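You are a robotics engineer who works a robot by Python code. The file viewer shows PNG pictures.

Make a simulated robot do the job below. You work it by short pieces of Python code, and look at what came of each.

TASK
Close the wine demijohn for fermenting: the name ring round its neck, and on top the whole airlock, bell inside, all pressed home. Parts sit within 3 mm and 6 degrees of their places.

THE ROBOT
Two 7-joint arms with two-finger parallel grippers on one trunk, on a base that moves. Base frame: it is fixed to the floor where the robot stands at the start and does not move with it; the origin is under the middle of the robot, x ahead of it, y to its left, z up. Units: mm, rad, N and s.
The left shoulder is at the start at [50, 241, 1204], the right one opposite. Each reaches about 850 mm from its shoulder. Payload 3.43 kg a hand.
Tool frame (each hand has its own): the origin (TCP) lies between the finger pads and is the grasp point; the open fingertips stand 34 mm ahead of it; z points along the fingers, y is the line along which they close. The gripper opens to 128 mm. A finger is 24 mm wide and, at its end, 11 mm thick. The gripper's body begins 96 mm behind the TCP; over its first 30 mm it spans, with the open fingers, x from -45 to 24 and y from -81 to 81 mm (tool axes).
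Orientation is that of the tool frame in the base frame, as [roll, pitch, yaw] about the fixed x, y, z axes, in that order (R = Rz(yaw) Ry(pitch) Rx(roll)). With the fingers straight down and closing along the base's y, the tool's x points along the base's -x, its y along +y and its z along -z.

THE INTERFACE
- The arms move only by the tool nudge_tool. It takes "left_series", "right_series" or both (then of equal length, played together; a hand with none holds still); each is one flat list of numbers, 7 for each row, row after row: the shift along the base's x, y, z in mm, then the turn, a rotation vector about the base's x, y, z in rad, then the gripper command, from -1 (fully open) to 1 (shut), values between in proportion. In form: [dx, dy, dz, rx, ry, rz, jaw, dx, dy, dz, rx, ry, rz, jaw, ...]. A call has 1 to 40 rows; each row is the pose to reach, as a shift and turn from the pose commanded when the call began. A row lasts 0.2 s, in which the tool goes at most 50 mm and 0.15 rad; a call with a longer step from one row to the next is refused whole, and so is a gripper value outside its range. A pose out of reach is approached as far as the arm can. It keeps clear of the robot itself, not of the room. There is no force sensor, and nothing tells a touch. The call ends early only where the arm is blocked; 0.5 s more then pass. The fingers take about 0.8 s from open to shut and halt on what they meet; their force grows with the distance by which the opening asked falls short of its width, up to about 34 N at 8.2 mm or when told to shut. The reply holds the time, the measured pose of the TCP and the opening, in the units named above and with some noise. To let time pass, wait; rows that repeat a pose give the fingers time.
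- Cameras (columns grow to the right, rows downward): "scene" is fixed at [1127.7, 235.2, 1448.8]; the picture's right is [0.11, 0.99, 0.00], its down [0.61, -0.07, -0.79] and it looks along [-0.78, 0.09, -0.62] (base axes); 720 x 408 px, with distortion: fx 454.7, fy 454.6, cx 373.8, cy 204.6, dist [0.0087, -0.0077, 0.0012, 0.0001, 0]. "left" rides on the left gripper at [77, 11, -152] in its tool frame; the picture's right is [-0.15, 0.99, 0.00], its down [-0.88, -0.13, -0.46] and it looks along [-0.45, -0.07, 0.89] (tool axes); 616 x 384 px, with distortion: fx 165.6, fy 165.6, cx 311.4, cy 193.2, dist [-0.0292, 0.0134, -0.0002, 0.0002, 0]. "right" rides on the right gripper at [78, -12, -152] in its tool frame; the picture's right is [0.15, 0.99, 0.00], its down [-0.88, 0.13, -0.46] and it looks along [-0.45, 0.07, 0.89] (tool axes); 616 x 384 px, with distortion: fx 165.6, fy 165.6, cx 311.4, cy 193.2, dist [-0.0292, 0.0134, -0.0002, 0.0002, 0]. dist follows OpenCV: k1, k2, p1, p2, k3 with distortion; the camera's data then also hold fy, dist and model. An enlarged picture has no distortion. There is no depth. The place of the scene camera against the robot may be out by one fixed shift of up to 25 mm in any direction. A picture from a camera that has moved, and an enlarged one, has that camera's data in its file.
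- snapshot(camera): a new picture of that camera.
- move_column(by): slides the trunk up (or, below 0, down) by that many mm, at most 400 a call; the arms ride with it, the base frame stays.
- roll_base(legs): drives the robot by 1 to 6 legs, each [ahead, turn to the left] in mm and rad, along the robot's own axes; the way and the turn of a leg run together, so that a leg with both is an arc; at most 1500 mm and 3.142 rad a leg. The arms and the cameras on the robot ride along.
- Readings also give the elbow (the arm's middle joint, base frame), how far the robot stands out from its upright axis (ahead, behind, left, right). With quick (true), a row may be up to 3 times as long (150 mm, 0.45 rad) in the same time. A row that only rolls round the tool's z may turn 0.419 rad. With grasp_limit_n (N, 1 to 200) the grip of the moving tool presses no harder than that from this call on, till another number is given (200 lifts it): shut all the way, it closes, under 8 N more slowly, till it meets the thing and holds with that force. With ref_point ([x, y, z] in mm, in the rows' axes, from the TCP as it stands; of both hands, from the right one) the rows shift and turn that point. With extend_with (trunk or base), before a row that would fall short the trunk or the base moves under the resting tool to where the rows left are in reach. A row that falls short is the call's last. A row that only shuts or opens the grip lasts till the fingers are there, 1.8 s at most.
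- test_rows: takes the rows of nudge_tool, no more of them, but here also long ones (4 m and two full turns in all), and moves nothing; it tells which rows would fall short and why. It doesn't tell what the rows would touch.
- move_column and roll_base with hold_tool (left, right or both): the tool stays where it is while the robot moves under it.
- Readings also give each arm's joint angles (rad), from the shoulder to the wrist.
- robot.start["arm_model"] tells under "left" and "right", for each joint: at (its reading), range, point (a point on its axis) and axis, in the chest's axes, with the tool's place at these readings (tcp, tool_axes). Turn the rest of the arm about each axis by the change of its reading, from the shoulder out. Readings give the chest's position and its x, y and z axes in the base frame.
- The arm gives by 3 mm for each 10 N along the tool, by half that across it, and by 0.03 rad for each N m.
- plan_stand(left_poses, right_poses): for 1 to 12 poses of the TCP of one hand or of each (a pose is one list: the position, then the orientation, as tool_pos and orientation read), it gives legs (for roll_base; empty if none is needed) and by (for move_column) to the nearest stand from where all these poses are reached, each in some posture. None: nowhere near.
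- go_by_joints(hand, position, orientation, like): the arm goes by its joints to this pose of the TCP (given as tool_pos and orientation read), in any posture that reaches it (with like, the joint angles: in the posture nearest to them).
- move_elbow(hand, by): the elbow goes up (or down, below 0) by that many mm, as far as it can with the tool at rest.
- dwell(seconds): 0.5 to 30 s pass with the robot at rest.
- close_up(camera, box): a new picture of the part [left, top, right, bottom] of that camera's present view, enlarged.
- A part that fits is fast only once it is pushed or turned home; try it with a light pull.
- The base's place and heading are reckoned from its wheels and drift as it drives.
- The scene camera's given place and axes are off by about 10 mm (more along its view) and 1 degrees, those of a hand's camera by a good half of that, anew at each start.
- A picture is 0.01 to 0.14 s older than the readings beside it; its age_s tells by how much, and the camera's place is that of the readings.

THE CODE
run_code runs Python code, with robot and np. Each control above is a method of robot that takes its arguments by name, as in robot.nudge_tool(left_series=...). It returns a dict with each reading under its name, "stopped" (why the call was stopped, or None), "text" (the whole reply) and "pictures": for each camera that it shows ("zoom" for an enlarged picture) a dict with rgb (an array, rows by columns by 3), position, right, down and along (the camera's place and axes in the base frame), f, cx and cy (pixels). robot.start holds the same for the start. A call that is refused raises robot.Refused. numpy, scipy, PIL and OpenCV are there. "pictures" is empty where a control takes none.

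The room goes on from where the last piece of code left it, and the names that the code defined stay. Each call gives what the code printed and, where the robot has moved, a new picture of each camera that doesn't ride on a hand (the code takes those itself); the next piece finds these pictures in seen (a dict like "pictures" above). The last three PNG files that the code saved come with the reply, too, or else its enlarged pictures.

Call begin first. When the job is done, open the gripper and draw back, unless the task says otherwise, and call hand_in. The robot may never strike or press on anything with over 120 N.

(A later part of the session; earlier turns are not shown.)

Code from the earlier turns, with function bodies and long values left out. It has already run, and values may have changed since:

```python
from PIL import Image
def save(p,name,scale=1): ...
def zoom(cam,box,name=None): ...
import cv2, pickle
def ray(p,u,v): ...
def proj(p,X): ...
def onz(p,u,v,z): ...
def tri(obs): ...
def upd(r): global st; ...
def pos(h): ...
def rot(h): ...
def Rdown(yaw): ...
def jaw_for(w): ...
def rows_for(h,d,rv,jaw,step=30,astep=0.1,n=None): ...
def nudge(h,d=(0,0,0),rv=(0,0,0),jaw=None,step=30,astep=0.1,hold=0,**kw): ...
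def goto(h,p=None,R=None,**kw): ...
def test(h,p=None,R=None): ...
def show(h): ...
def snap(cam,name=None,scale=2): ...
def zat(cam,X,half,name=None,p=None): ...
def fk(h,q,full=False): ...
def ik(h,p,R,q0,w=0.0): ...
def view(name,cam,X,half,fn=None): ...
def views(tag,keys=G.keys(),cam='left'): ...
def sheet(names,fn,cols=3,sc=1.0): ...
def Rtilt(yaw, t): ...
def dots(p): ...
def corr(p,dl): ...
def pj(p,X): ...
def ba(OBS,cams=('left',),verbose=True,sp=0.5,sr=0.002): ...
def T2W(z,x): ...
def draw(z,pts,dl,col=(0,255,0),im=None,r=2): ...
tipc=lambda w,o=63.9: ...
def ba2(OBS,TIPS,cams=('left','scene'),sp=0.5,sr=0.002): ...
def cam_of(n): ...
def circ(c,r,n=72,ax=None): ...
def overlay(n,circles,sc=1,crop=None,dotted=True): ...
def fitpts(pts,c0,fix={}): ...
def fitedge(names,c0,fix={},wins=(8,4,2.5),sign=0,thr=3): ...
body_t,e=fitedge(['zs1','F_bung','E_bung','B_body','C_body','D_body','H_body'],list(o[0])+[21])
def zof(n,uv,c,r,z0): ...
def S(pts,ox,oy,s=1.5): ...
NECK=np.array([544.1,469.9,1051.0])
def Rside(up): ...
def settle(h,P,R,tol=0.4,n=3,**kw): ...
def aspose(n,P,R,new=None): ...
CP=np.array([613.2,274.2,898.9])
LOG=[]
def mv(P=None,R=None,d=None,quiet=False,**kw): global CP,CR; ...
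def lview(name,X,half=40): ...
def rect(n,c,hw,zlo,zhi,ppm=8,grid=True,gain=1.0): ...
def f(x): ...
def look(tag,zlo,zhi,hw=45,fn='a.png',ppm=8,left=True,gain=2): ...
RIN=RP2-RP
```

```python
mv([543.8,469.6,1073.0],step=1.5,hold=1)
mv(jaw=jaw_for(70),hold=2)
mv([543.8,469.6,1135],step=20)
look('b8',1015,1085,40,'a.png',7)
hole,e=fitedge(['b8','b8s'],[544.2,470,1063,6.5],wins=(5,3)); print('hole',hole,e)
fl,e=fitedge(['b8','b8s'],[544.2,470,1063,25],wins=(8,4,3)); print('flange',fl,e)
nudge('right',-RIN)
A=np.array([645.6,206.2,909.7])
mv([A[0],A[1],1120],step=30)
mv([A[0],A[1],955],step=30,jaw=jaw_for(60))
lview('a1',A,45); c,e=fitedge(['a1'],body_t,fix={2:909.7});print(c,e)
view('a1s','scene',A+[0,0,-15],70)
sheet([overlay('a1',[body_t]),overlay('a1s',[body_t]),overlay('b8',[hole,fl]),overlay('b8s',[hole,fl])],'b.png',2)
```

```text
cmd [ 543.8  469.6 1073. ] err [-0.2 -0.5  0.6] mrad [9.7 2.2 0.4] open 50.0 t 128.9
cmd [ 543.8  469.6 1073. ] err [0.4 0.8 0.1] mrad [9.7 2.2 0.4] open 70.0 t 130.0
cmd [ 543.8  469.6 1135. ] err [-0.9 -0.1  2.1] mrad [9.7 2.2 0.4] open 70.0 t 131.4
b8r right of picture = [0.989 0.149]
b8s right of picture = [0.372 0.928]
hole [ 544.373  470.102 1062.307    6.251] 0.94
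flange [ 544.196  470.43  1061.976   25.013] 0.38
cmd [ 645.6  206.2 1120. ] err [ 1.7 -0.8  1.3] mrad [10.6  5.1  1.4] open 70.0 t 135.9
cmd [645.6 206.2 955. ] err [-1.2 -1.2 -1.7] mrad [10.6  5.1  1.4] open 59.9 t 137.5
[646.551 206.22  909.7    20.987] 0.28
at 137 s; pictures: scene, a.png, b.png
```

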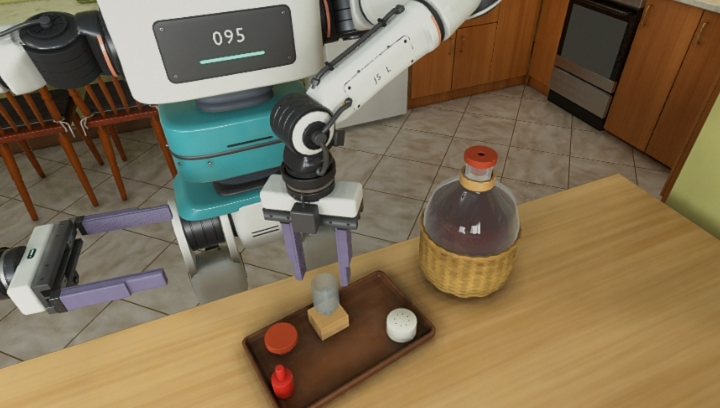

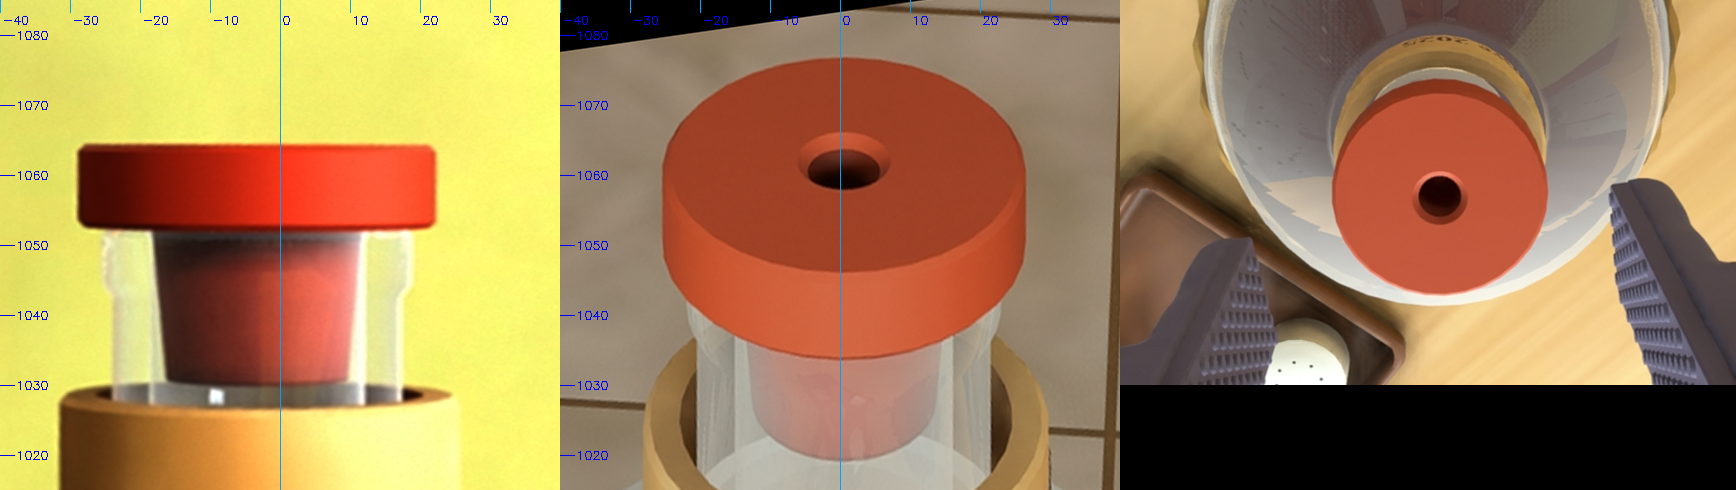

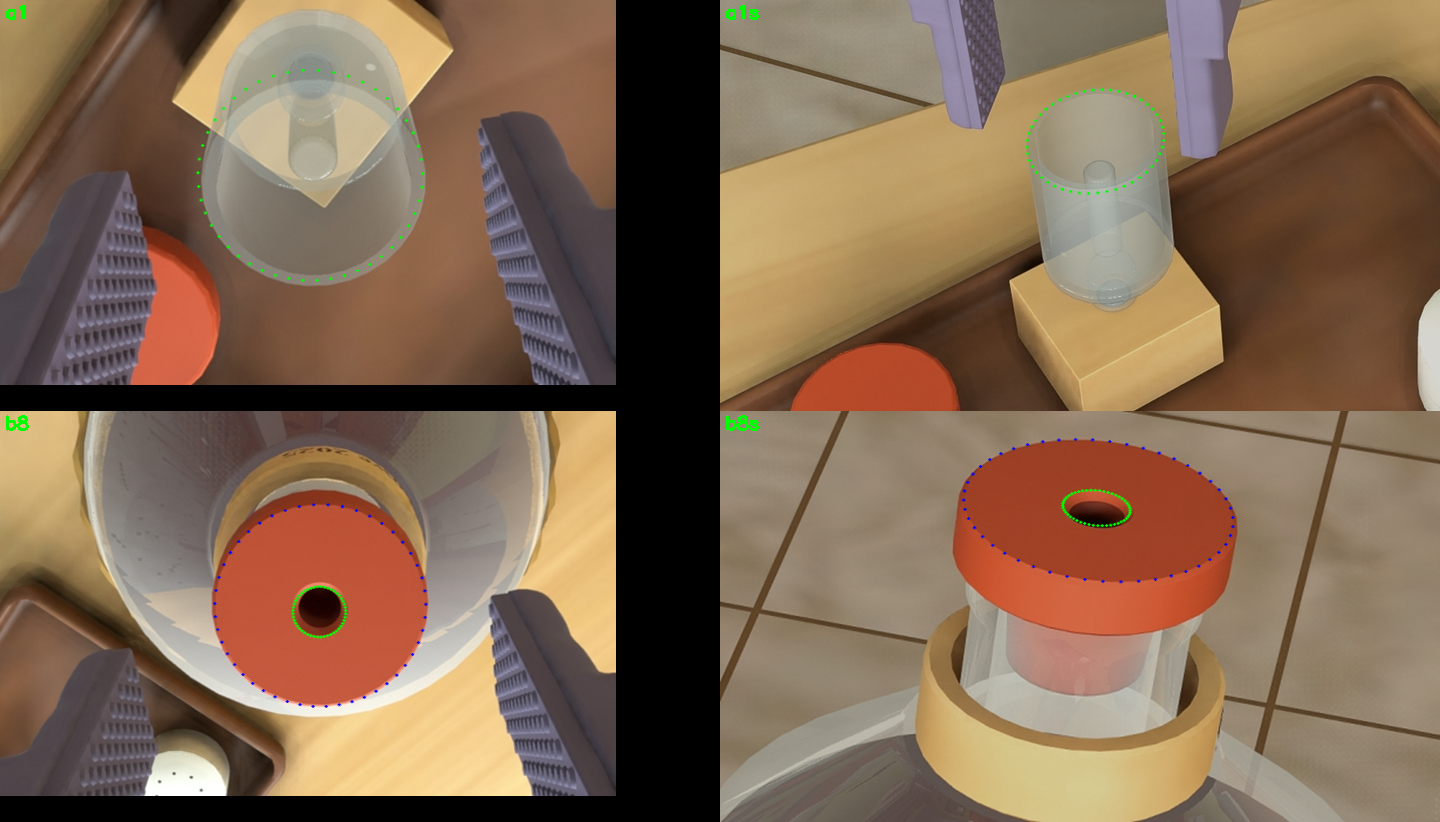

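```python
mv([646.0,206.2,897],step=12)
lview('a2',A,45); c,e=fitedge(['a2'],[646.2,206.2,909.7,21],fix={2:909.7});print(c,e)
dd=c[:2]-CP[:2]; print(dd)
if np.linalg.norm(dd)<2.5:
    mv(d=[dd[0]*0.7,dd[1]*0.7,0])
    mv(jaw=1.0,grasp_limit_n=30,hold=2)
    mv(d=[0,0,8],step=3)
view('a3s','scene',A+[0,0,-40],65); lview('a3',CP,45)
sheet([overlay('a2',[c]),overlay('a3s',[]),overlay('a3',[])],'a.png',2)
```

```text
cmd [646.  206.2 897. ] err [-0.6 -1.7 -1. ] mrad [10.6  5.1  1.4] open 59.9 t 138.8
[645.9   207.311 909.7    20.699] 0.27
[-0.1    1.111]
cmd [645.93  206.978 897.   ] err [-0.73  -1.078  0.6  ] mrad [8.7 2.5 0.4] open 59.9 t 139.4
cmd [645.93  206.978 897.   ] err [-0.73  -1.078  0.6  ] mrad [8.7 2.5 0.4] open 40.1 t 141.0
cmd [645.93  206.978 905.   ] err [-1.23  -0.678 -0.3  ] mrad [8.7 2.5 0.4] open 40.1 t 141.9
at 142 s; pictures: scene, a.png
```

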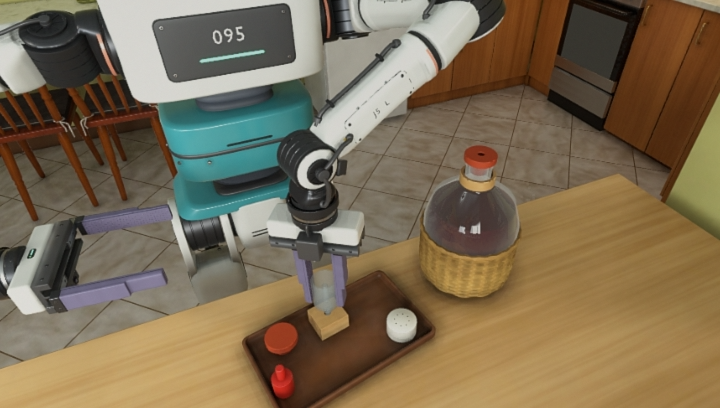

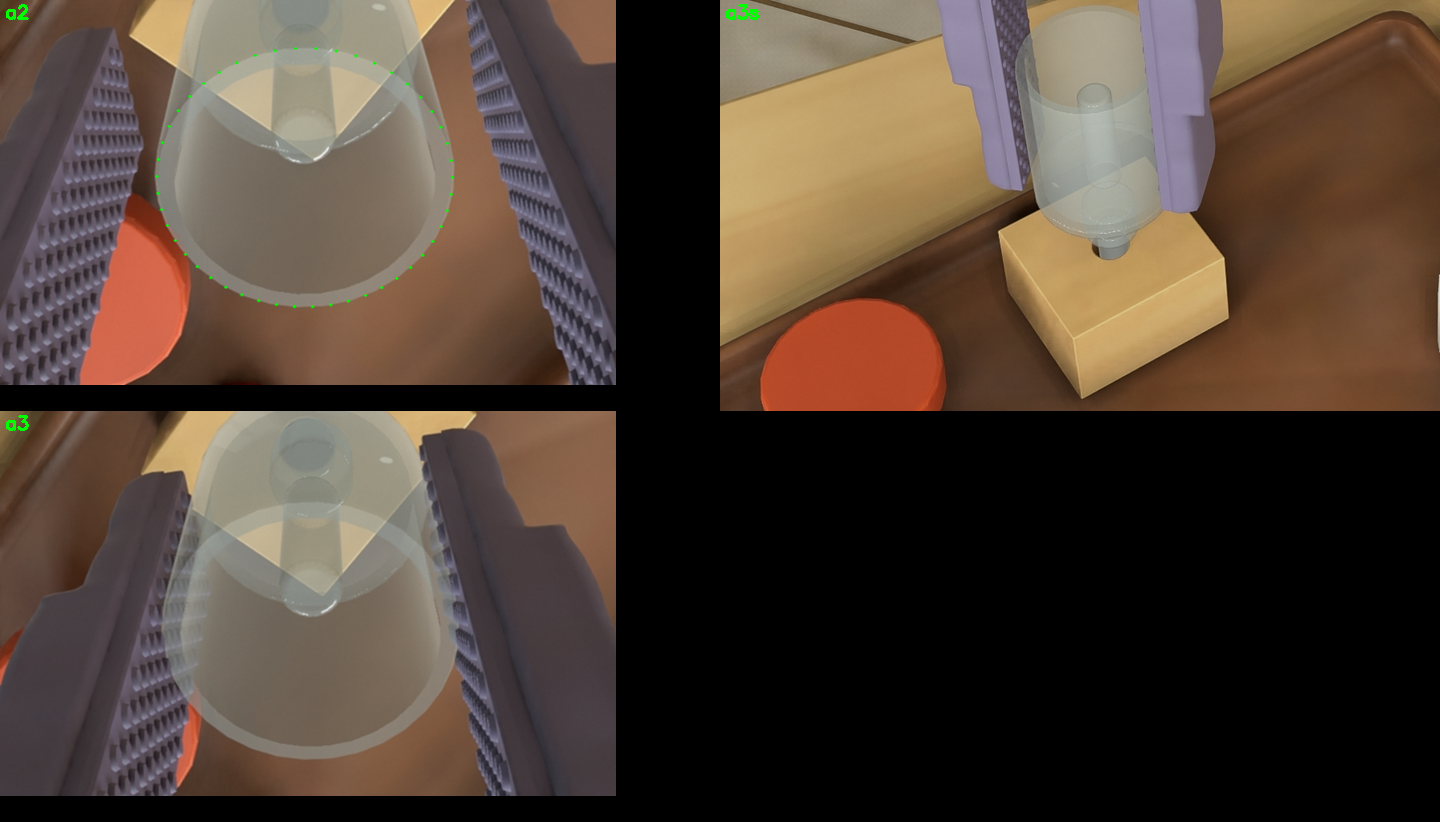

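```python
mv(d=[0,0,30],step=5)
view('a4s','scene',A+[0,0,-40],65,'b.png')
mv([CP[0],CP[1],1180],step=30)
print(test('left',[544.3,470.2,1180]))
mv([544.3,470.2,1180],step=30)
mv([544.3,470.2,1163],step=10)
nudge('right',RIN+[0,0,5]); upd(robot.dwell(seconds=0.5)); show('right'); show('left')
look('a5',1040,1180,40,'a.png',6)
```

```text
cmd [645.93  206.978 935.   ] err [ 0.77  -1.078  0.   ] mrad [8.7 2.5 0.4] open 40.1 t 143.5
cmd [ 645.93   206.978 1180.   ] err [ 1.17  -0.678  1.2  ] mrad [8.7 2.5 0.4] open 40.1 t 145.9
every row is in reach
cmd [ 544.3  470.2 1180. ] err [ 1.2  0.5 -0.5] mrad [8.7 2.5 0.4] open 40.1 t 148.4
cmd [ 544.3  470.2 1163. ] err [ 0.6  0.2 -0.6] mrad [6.8 3.1 2.4] open 40.1 t 149.1
right [595.9 174.9 993.8] [-0.813 -1.57  -0.583] open 128.3 q [1.035, 0.918, -1.703, 2.068, 0.466, 0.356, -2.641] elbow [618.4, -342.8, 1094.7] chest [262.5, 49.4, 1203.0]
left [ 544.8  469.9 1162.2] [ 3.135 -0.006  2.843] open 40.1 q [2.344, 1.068, -1.894, 1.834, 2.009, -1.833, 0.162] elbow [277.4, 580.9, 1314.4] chest [262.5, 49.4, 1203.0]
a5r right of picture = [0.989 0.146]
a5s right of picture = [0.372 0.928]
at 152 s; pictures: scene, b.png, a.png
```

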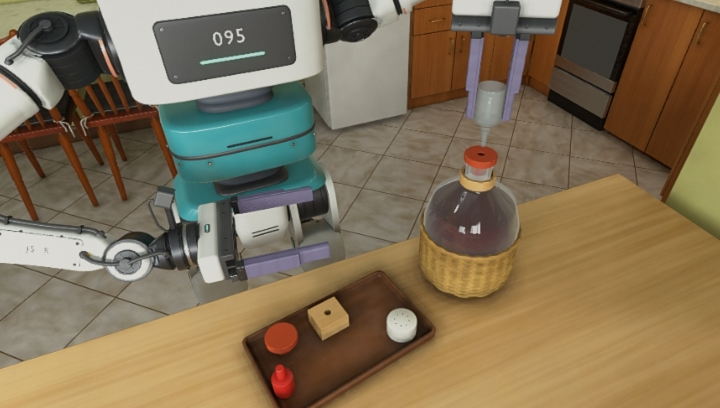

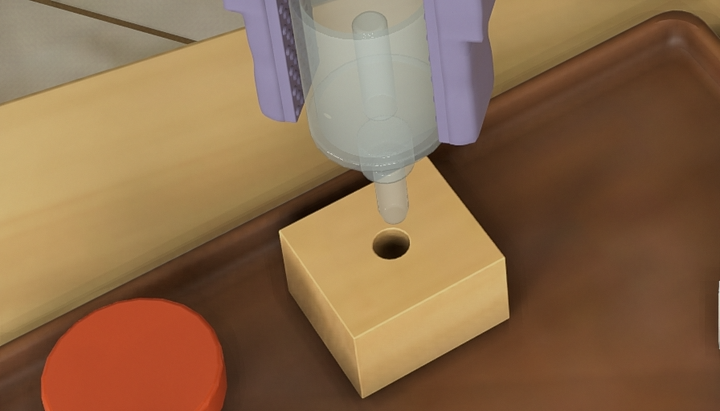

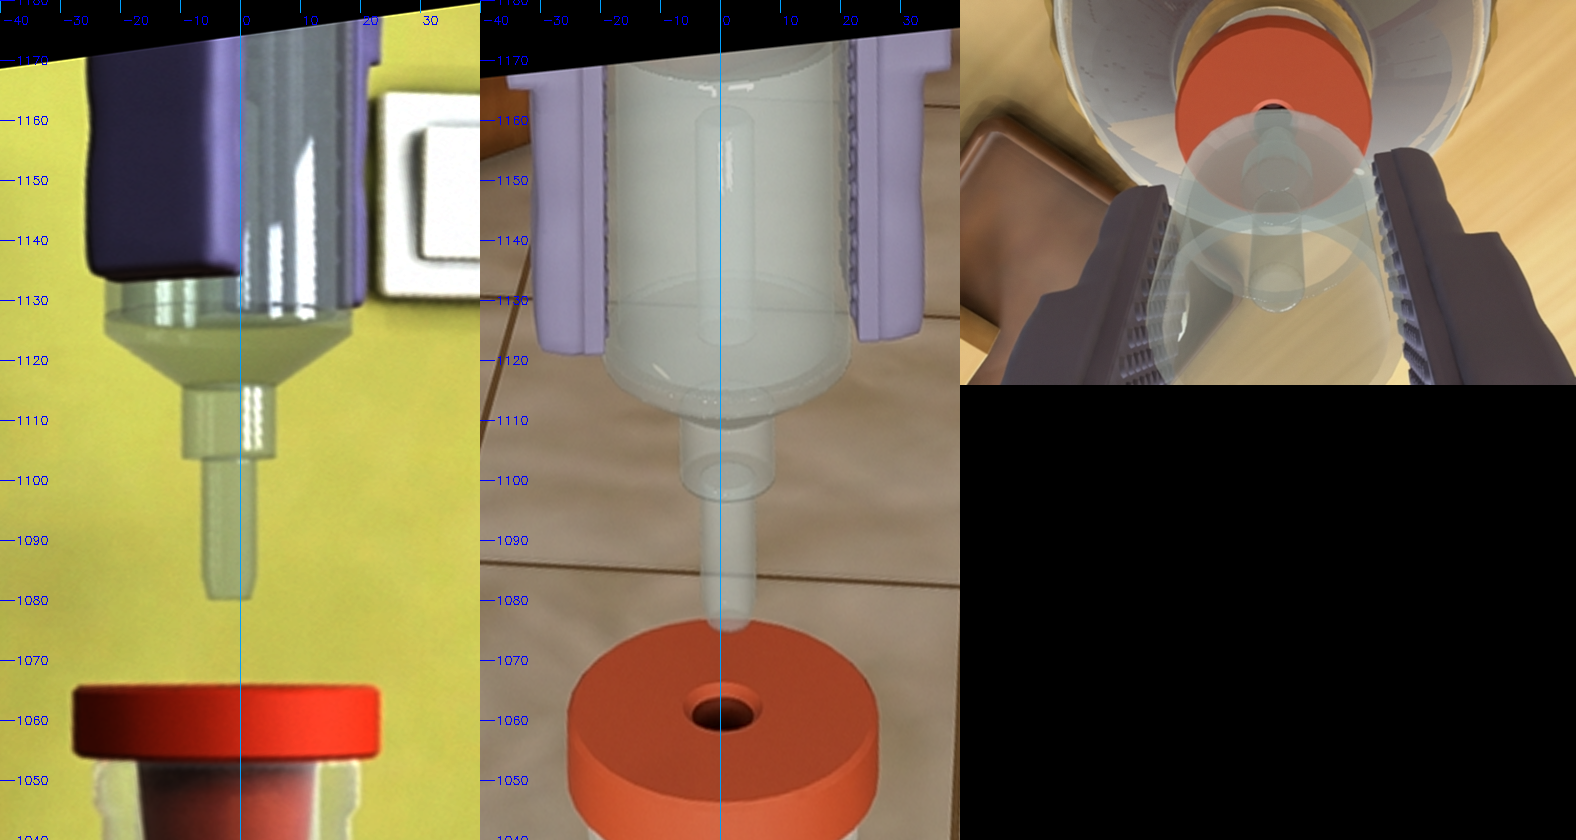

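```python
nudge('left',(0,0,0),(-0.007,-0.002,0))
mv(d=[-0.5,-0.2,-11],step=3)
look('a6',1045,1135,30,'a.png',9,left=False)
```

```text
cmd [ 543.8  470.  1152. ] err [ 0.3 -1.  -0.2] mrad [-1.2 -1.7  2.4] open 40.1 t 153.2
a6r right of picture = [0.989 0.147]
a6s right of picture = [0.372 0.928]
at 153 s; pictures: scene, a.png
```

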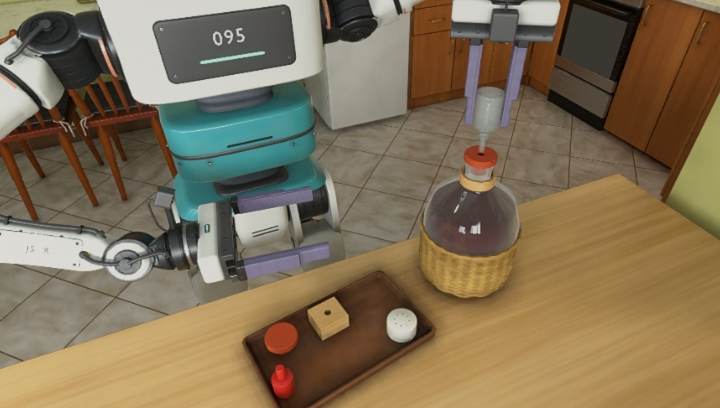

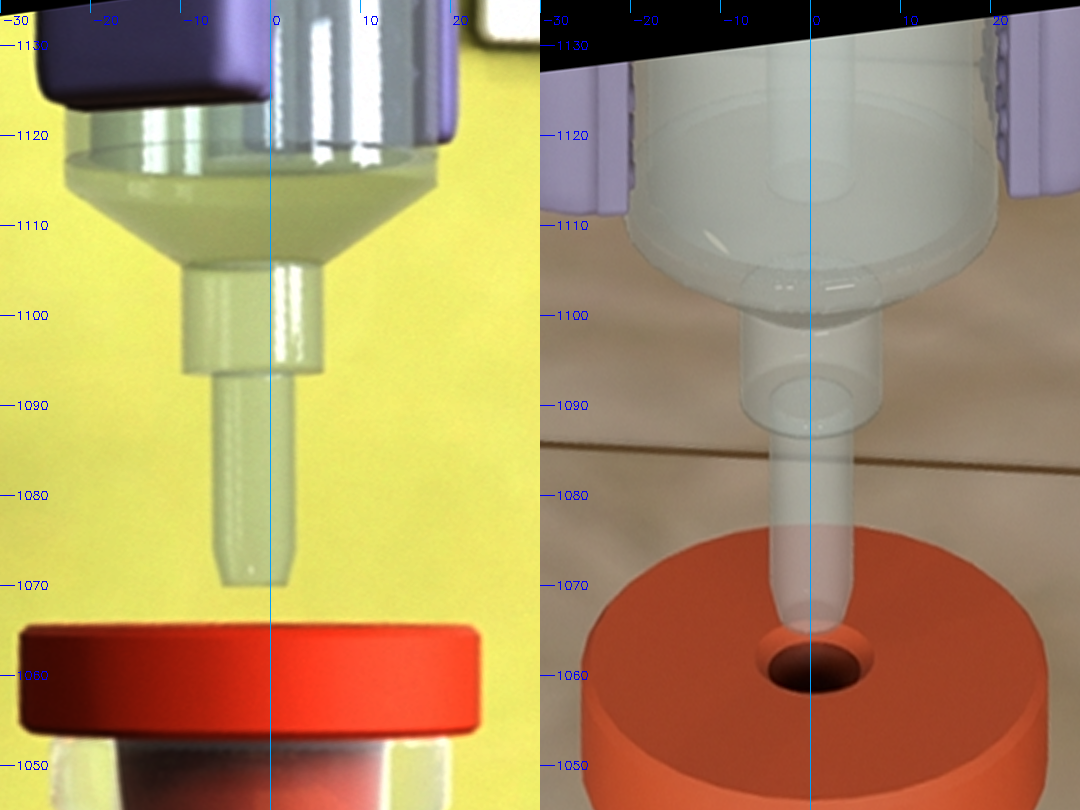

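```python
mv(d=[-0.45,0.5,-2],step=2)
for z_ in (1143,1136,1129,1125,1121):
    mv([CP[0],CP[1],z_],step=2,hold=1)
    if LOG[-1][2]>4: break
look('a7',1030,1120,30,'a.png',9,left=False)
```

```text
cmd [ 543.35  470.5  1150.  ] err [2.35 0.3  1.4 ] mrad [-1.2 -1.7  2.4] open 40.1 t 153.7
cmd [ 543.35  470.5  1143.  ] err [-0.45 -0.3   0.7 ] mrad [-1.4 -2.7  2.4] open 40.1 t 154.8
cmd [ 543.35  470.5  1136.  ] err [0.55 0.9  1.  ] mrad [-1.2 -1.7  2.4] open 40.1 t 155.9
cmd [ 543.35  470.5  1129.  ] err [0.55 1.   0.  ] mrad [-3.4 -2.1  0.4] open 40.1 t 157.0
cmd [ 543.35  470.5  1125.  ] err [ 0.55  0.   -0.2 ] mrad [-1.4 -2.7  2.4] open 40.1 t 157.7
cmd [ 543.35  470.5  1121.  ] err [-1.05 -0.4   1.9 ] mrad [-0.  -2.1  2.4] open 40.1 t 158.4
a7r right of picture = [0.989 0.146]
a7s right of picture = [0.372 0.928]
at 158 s; pictures: scene, a.png
```

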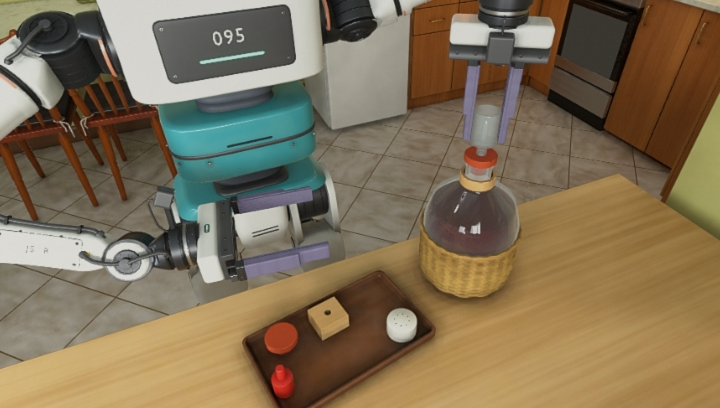

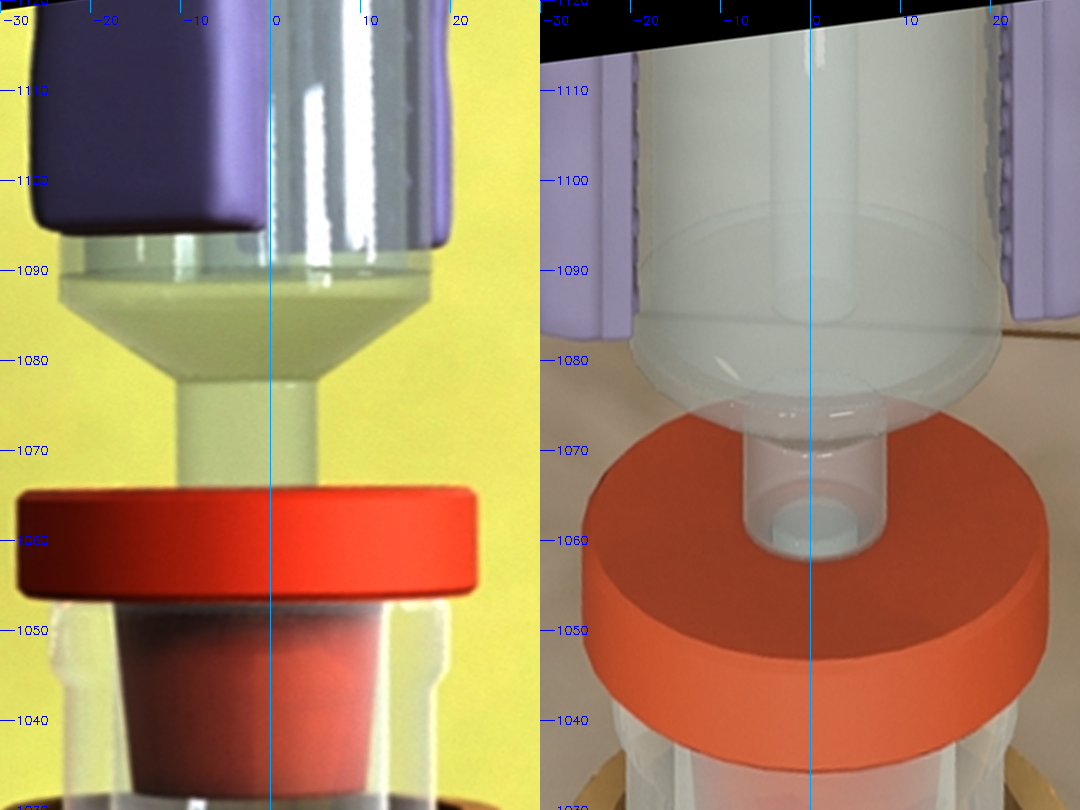

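```python
for z_ in (1118,1115):
    mv([CP[0],CP[1],z_],step=1.5,hold=2)
look('a8',1040,1100,30,'a.png',8,left=False)
mv([CP[0],CP[1],1123.5],step=2,hold=1)
mv([CP[0],CP[1],1125.8],step=1,hold=2)
look('a9',1040,1100,30,'b.png',8,left=False)
```

```text
cmd [ 543.35  470.5  1118.  ] err [-0.95 -0.6   4.8 ] mrad [ 0.9 -2.4  2.4] open 40.1 t 159.3
cmd [ 543.35  470.5  1115.  ] err [-0.85 -0.5   7.8 ] mrad [ 0.9 -2.4  2.4] open 40.1 t 160.2
a8r right of picture = [0.989 0.145]
a8s right of picture = [0.372 0.928]
cmd [ 543.35  470.5  1123.5 ] err [-1.45 -0.4   1.2 ] mrad [-0.2 -6.2  1.4] open 40.1 t 161.5
cmd [ 543.35  470.5  1125.8 ] err [-0.25  0.2   0.4 ] mrad [-0.8 -3.9  1.4] open 40.1 t 162.6
a9r right of picture = [0.989 0.149]
a9s right of picture = [0.372 0.928]
at 163 s; pictures: scene, a.png, b.png
```

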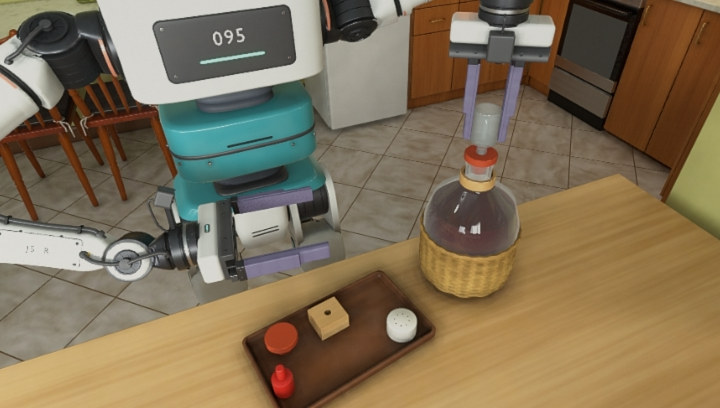

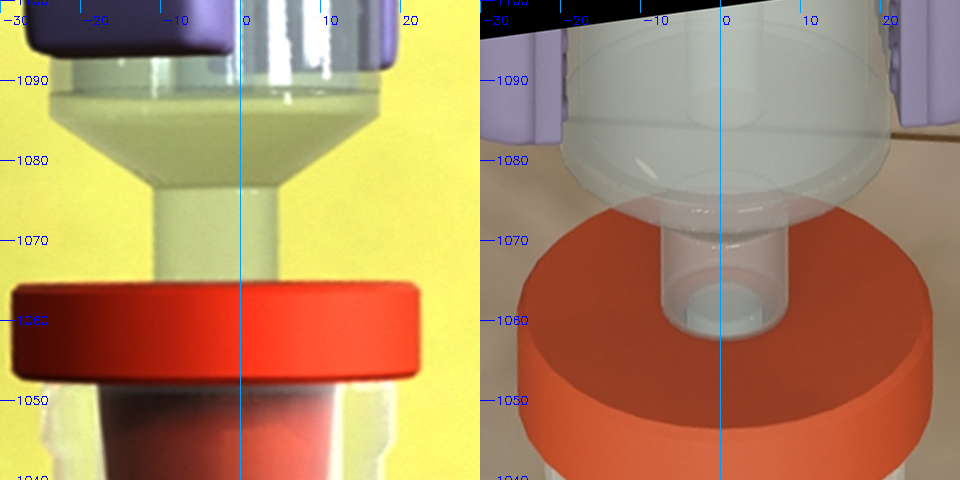

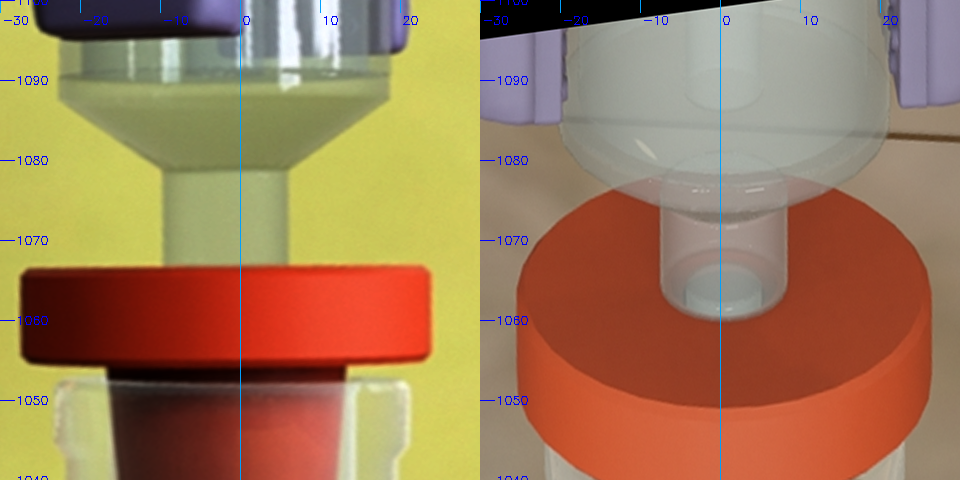

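```python
def grab(zlo=1020,zhi=1170):
    view('trk','scene',[NECK[0],NECK[1],1090],85)
    import io,contextlib
    with contextlib.redirect_stdout(io.StringIO()):
        return rect('trk',NECK,45,zlo,zhi,6,grid=False)
def shift(ref,im,box,zhi=1170,hw=45,ppm=6,m=30):
    s0,s1,z0,z1=box; x0,x1=int((s0+hw)*ppm),int((s1+hw)*ppm); y0,y1=int((zhi-z1)*ppm),int((zhi-z0)*ppm)
    T=ref[y0:y1,x0:x1]; I=im[y0-m:y1+m,max(0,x0-12):x1+12]
    c=cv2.matchTemplate(I,T,cv2.TM_CCOEFF_NORMED); j,i=np.unravel_index(c.argmax(),c.shape)
    dj=0.5*(c[j-1,i]-c[j+1,i])/(c[j-1,i]-2*c[j,i]+c[j+1,i]) if 0<j<c.shape[0]-1 else 0
    return round(float(-(j+dj-m)/ppm),2)
BUNGBOX=(-22,22,1030,1052); FINGBOX=(-36,-19,1078,1092)
mv([CP[0],CP[1],1121],step=1.5,hold=1); i1=grab()
mv([CP[0],CP[1],1114],step=1.5,hold=5); ref=grab()
print('at 1121',shift(ref,i1,BUNGBOX),shift(ref,i1,FINGBOX))
for z_ in (1120,1122,1123,1124,1124.8):
    mv([CP[0],CP[1],z_],step=1,hold=2); im=grab()
    b=shift(ref,im,BUNGBOX); print('   bung',b,'finger',shift(ref,im,FINGBOX))
    if b>0.8: break
sheet([ref,im],'a.png',2)
```

```text
cmd [ 543.35  470.5  1121.  ] err [-0.45 -1.1   2.4 ] mrad [ 1.7 -6.8  2.4] open 40.1 t 163.7
cmd [ 543.35  470.5  1114.  ] err [-0.75 -1.4   8.9 ] mrad [ 2.5 -0.8  0.4] open 40.1 t 165.8
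at 1121 0.34 0.07
cmd [ 543.35  470.5  1120.  ] err [-0.75 -1.2   2.9 ] mrad [ 1.2 -1.4  0.4] open 40.1 t 167.5
   bung 0.06 finger 0.02
cmd [ 543.35  470.5  1122.  ] err [-0.85 -1.    0.9 ] mrad [-2.7 -3.4  1.4] open 40.1 t 168.4
   bung 0.13 finger 0.04
cmd [ 543.35  470.5  1123.  ] err [-0.85 -0.9   0.  ] mrad [-4.6 -2.8  1.4] open 40.1 t 169.1
   bung 0.22 finger 0.05
cmd [ 543.35  470.5  1124.  ] err [-0.75  0.3  -0.9 ] mrad [-3.  -4.3  1.4] open 40.1 t 169.8
   bung 0.45 finger 0.04
cmd [ 543.35  470.5  1124.8 ] err [ 0.55 -0.3  -0.3 ] mrad [-2.  -4.6  1.4] open 40.1 t 170.5
   bung 1.26 finger 0.02
at 171 s; pictures: scene, a.png
```

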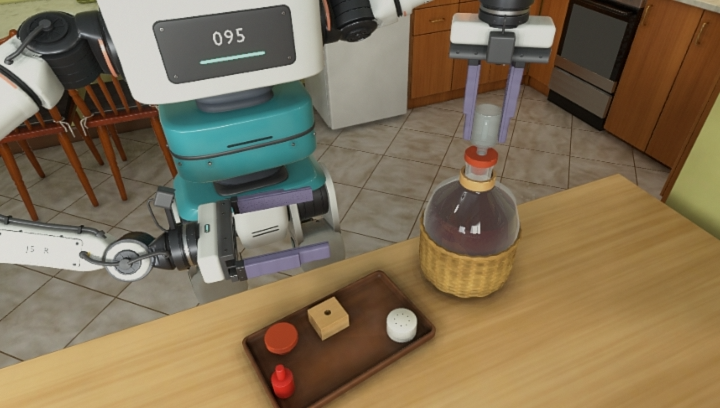

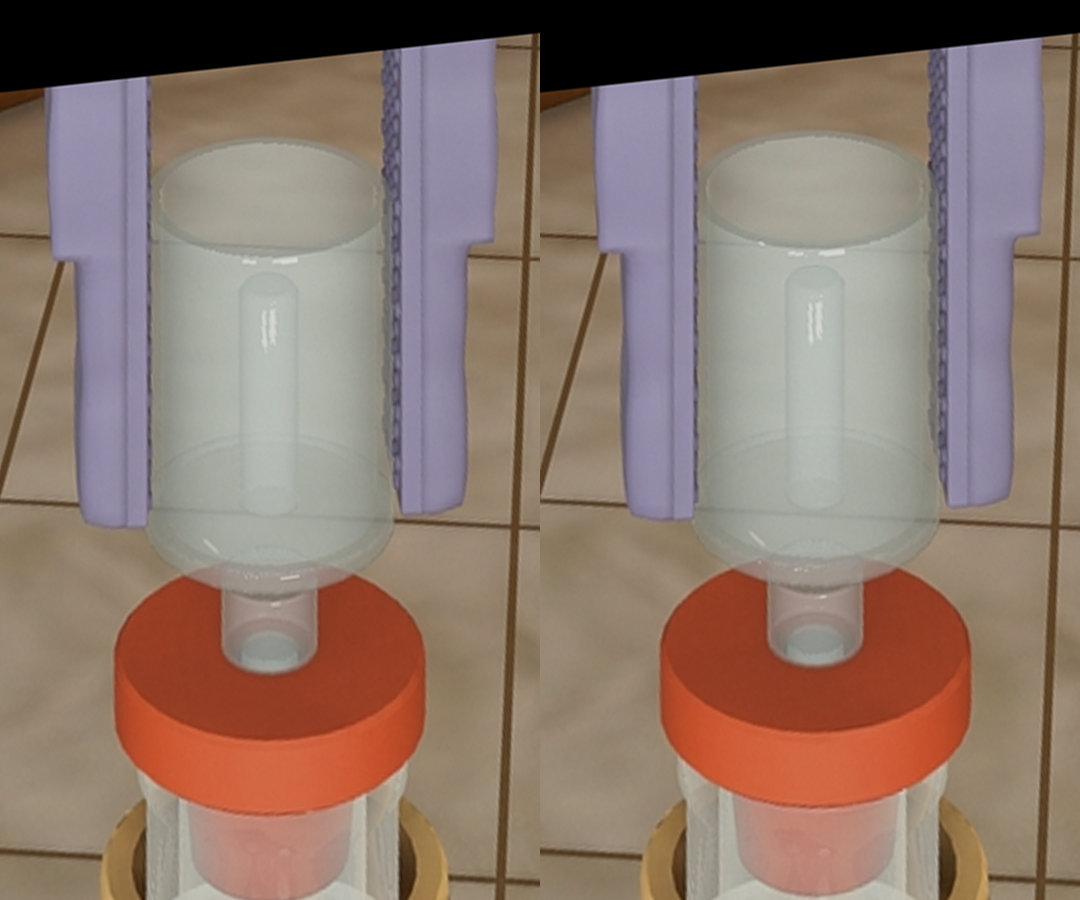

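```python
FINGBOX=(-34,-22,1079,1087)
mv([CP[0],CP[1],1139],step=2,hold=1)
look('a10',1030,1120,30,'a.png',8,left=False)
```

```text
cmd [ 543.35  470.5  1139.  ] err [0.05 0.9  0.  ] mrad [-2.  -4.6  1.4] open 40.1 t 172.6
a10r right of picture = [0.989 0.149]
a10s right of picture = [0.372 0.928]
at 173 s; pictures: scene, a.png
```

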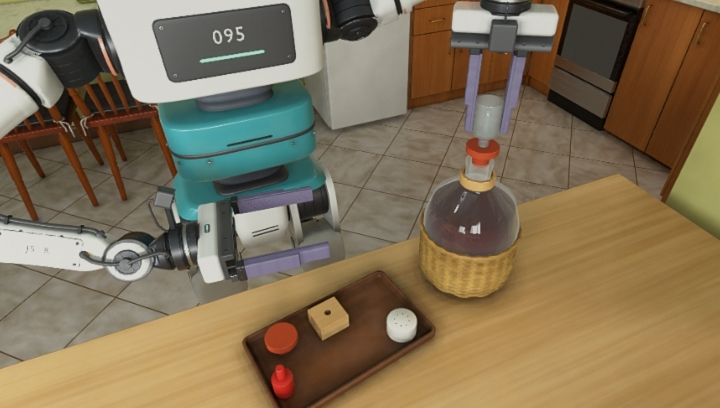

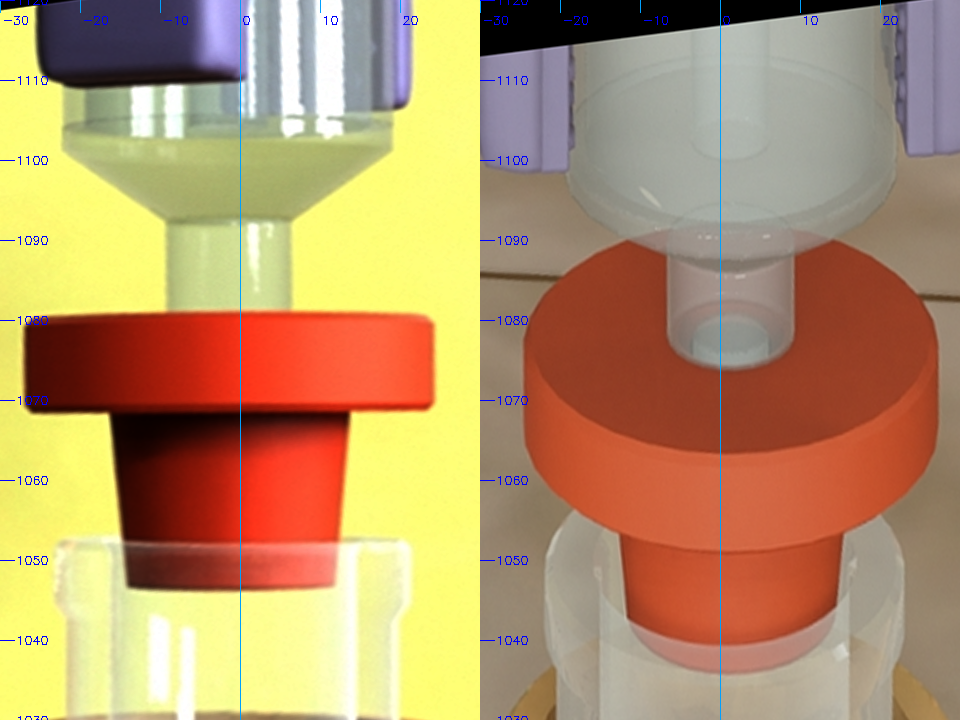

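```python
nudge('left',(0,0,0),(0.001,0.004,0))
mv(d=[0.75,-1.1,-4],step=2,hold=1)
look('a11',1030,1120,30,'a.png',8,left=False)
for z_ in (1127,1124.5,1122,1119,1115):
    mv([CP[0],CP[1],z_],step=2,hold=2); im=grab(); print('   bung',shift(ref,im,BUNGBOX),'finger',shift(ref,im,FINGBOX))
for z_ in (1122,1123.5,1124.3,1125):
    mv([CP[0],CP[1],z_],step=1.5,hold=2); im=grab()
    b=shift(ref,im,BUNGBOX); print('   bung',b,'finger',shift(ref,im,FINGBOX))
    if b>0.8: break
sheet([ref,im],'b.png',2)
```

```text
cmd [ 544.1  469.4 1135. ] err [-0.7  0.1  0.1] mrad [-1.7  6.8  1.4] open 40.1 t 174.0
a11r right of picture = [0.989 0.149]
a11s right of picture = [0.372 0.928]
cmd [ 544.1  469.4 1127. ] err [-0.3  0.4  1. ] mrad [-2.3  4.9  1.4] open 40.1 t 175.5
   bung 4.05 finger 3.79
cmd [ 544.1  469.4 1124.5] err [-0.9 -0.3  0.9] mrad [-2.3  4.9  1.4] open 40.1 t 176.4
   bung 1.62 finger 0.1
cmd [ 544.1  469.4 1122. ] err [-0.5  0.4  1.3] mrad [0.2 6.2 1.4] open 40.1 t 177.3
   bung -0.34 finger -0.07
cmd [ 544.1  469.4 1119. ] err [-0.5  0.3  4.3] mrad [0.2 6.2 1.4] open 40.1 t 178.2
   bung -0.36 finger -0.09
cmd [ 544.1  469.4 1115. ] err [-0.5  0.2  8.3] mrad [4.2 5.  0.4] open 40.1 t 179.1
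   bung -0.37 finger -0.08
cmd [ 544.1  469.4 1122. ] err [-0.5  0.3  1.3] mrad [2.3 5.6 0.4] open 40.1 t 180.6
   bung -0.37 finger -0.08
cmd [ 544.1  469.4 1123.5] err [-0.5  0.3 -0.2] mrad [-1.3  4.6  2.4] open 40.1 t 181.3
   bung -0.33 finger -0.07
cmd [ 544.1  469.4 1124.3] err [ 0.6 -0.2  0.4] mrad [-1.3  4.6  2.4] open 40.1 t 182.0
   bung 0.57 finger 0.09
cmd [ 544.1  469.4 1125. ] err [-0.3 -0.2  0. ] mrad [-1.3  4.6  2.4] open 40.1 t 182.7
   bung 1.48 finger 0.09
at 183 s; pictures: scene, a.png, b.png
```

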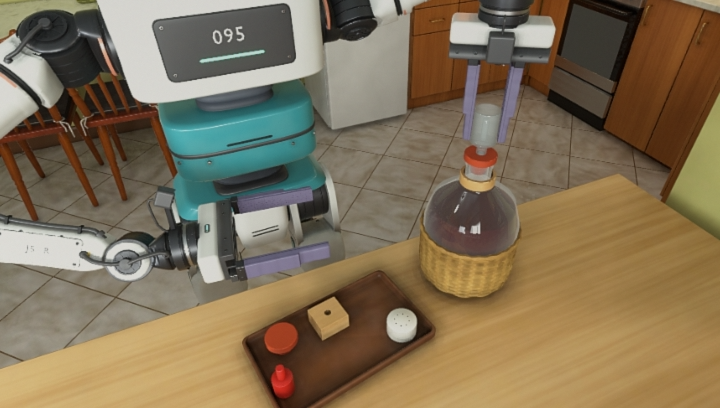

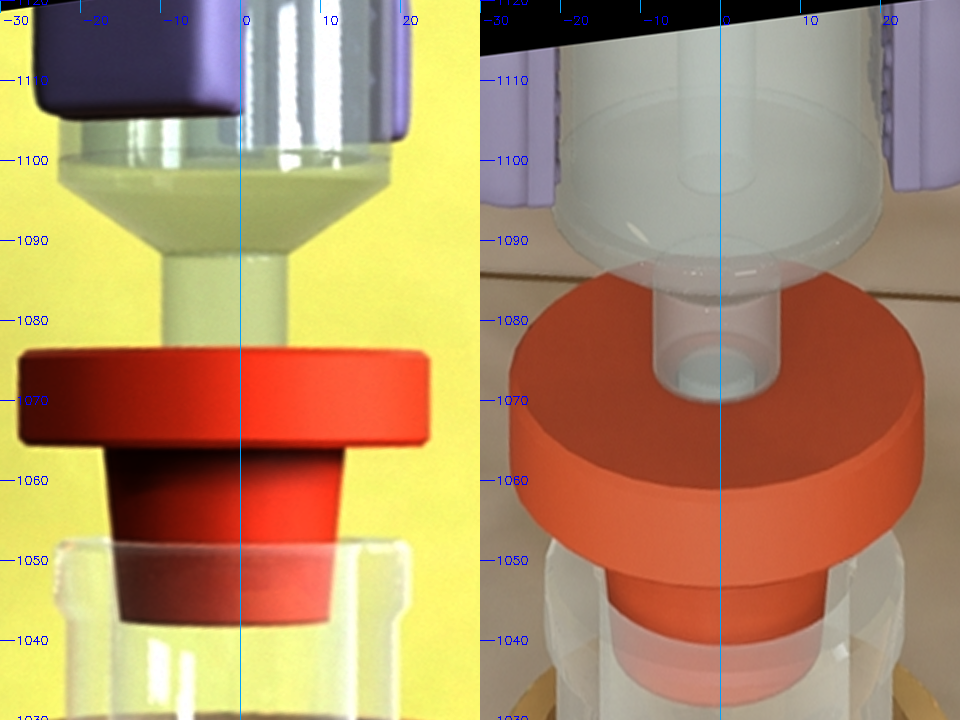

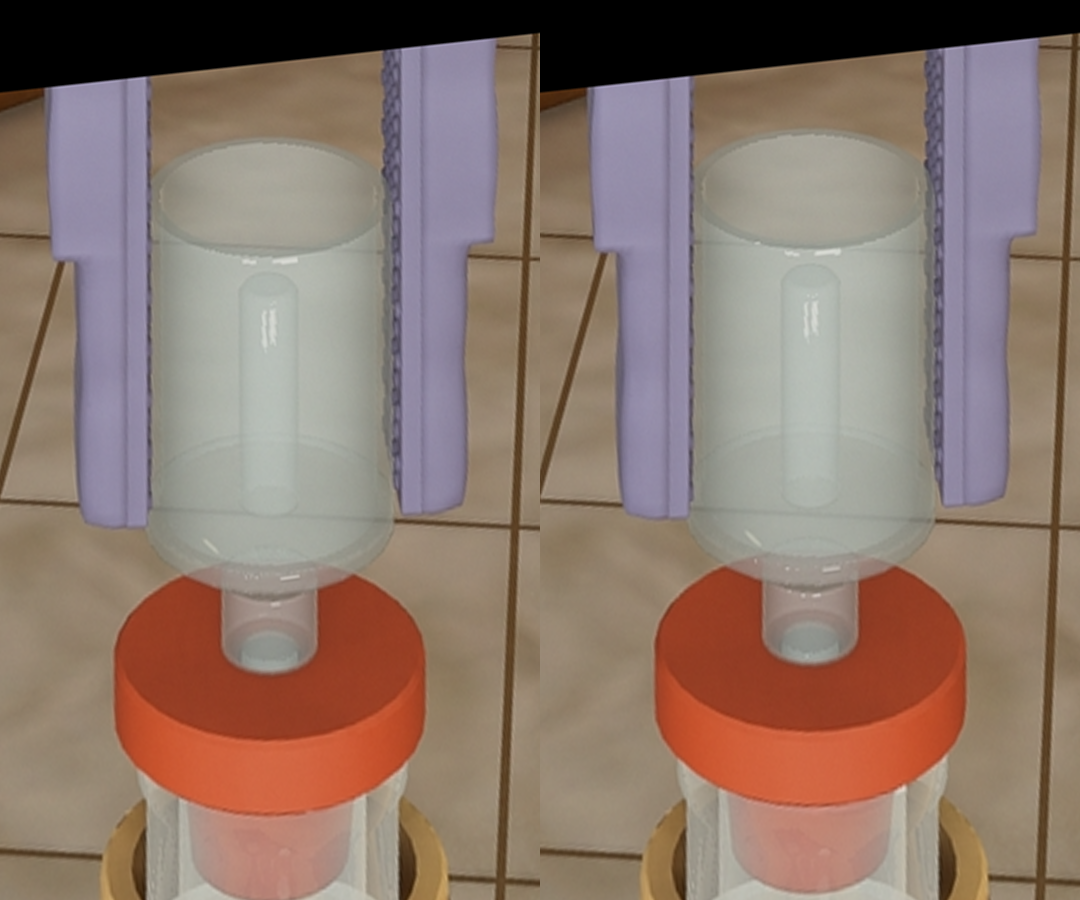

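```python
mv([CP[0],CP[1],1120],step=1.5,hold=2)
mv([CP[0],CP[1],1122],step=1.5,hold=1)
mv(jaw=jaw_for(70),hold=2)
ref2=grab(); print('free bung',shift(ref,ref2,BUNGBOX))
mv([544.2,470.0,1074],step=10)
look('a12',1030,1140,42,'a.png',6)
```

```text
cmd [ 544.1  469.4 1120. ] err [ 0.2 -1.   3. ] mrad [ 0.6 -0.2  1.4] open 40.1 t 184.0
cmd [ 544.1  469.4 1122. ] err [ 0.4 -1.   1. ] mrad [2.7 3.4 1.4] open 40.1 t 184.7
cmd [ 544.1  469.4 1122. ] err [-0.9 -0.4  1. ] mrad [2.7 3.4 1.4] open 69.9 t 185.9
free bung -0.53
cmd [ 544.2  470.  1074. ] err [-0.1  0.2  0.4] mrad [2.7 3.4 1.4] open 69.9 t 187.4
a12r right of picture = [0.989 0.149]
a12s right of picture = [0.372 0.928]
at 187 s; pictures: scene, a.png
```

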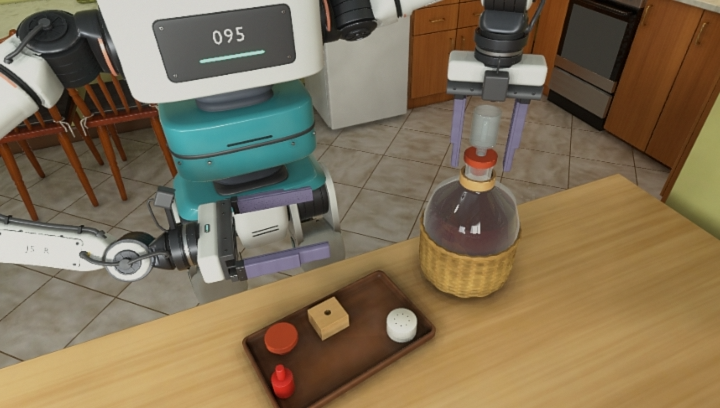

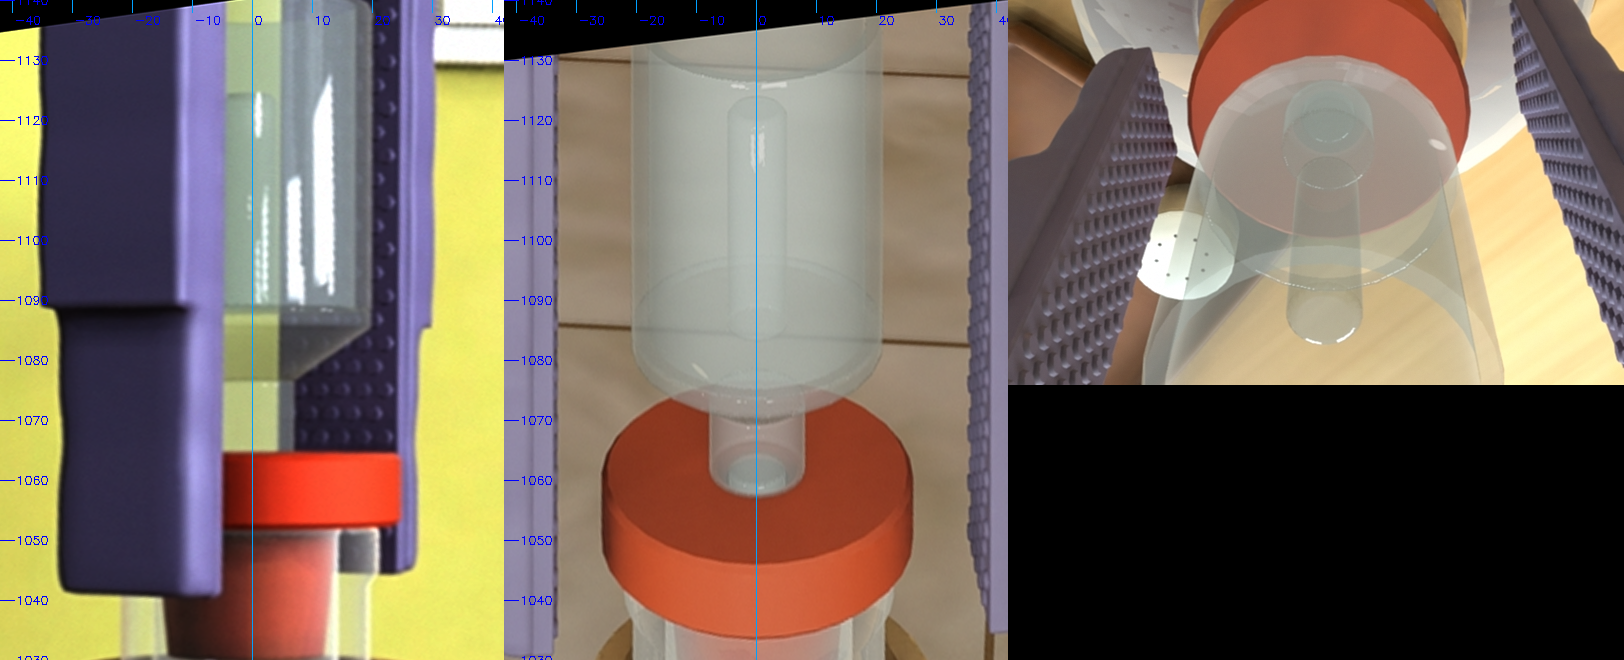

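```python
def hshift(ref,im,box,zhi=1170,hw=45,ppm=6,m=30):
    s0,s1,z0,z1=box; x0,x1=int((s0+hw)*ppm),int((s1+hw)*ppm); y0,y1=int((zhi-z1)*ppm),int((zhi-z0)*ppm)
    T=ref[y0:y1,x0:x1]; I=im[y0-m:y1+m,x0-12:x1+12]
    c=cv2.matchTemplate(I,T,cv2.TM_CCOEFF_NORMED); j,i=np.unravel_index(c.argmax(),c.shape)
    di=0.5*(c[j,i-1]-c[j,i+1])/(c[j,i-1]-2*c[j,i]+c[j,i+1]) if 0<i<c.shape[1]-1 else 0
    return round(float((i+di-12)/ppm),2)
BB=(-21,21,1031,1052)
def rep(box=None,r0=None):
    im=grab(); b=shift(ref2 if r0 is None else r0,im,box or BB); print('   up',b,'side',hshift(ref2 if r0 is None else r0,im,box or BB)); return b
mv(jaw=1.0,grasp_limit_n=200,hold=2); rep()
for z_ in (1070,1064.5):
    mv([CP[0],CP[1],z_],step=1.5,hold=3); rep()
for z_ in (1073,1074.5,1075.3,1076):
    mv([CP[0],CP[1],z_],step=1.5,hold=2)
    if rep()>0.7: break
Image.fromarray(grab()).save('a.png')
```

```text
cmd [ 544.2  470.  1074. ] err [-2.   0.   0.4] mrad [-0.4  7.5 -0.6] open 49.9 t 188.7
   up 0.3 side 0.14
cmd [ 544.2  470.  1070. ] err [-2.   0.   4.4] mrad [-1.4  7.7  2.4] open 49.9 t 190.0
   up 0.3 side 0.12
cmd [ 544.2  470.  1064.5] err [-2.   0.   9.9] mrad [-0.4  7.5  2.4] open 49.9 t 191.5
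   up 0.3 side 0.12
cmd [ 544.2  470.  1073. ] err [-2.   0.   1.4] mrad [-1.4  7.7  2.4] open 49.9 t 193.2
   up 0.29 side 0.13
cmd [ 544.2  470.  1074.5] err [-2.   0.  -0.1] mrad [-0.1  8.4  0.4] open 49.9 t 193.9
   up 0.29 side 0.13
cmd [ 544.2  470.  1075.3] err [-2.   0.  -0.9] mrad [-0.1  8.4  0.4] open 49.9 t 194.6
   up 0.29 side 0.14
cmd [ 544.2  470.  1076. ] err [-2.   0.  -1.6] mrad [-0.1  8.4  0.4] open 49.9 t 195.3
   up 0.29 side 0.14
at 195 s; pictures: scene, a.png
```

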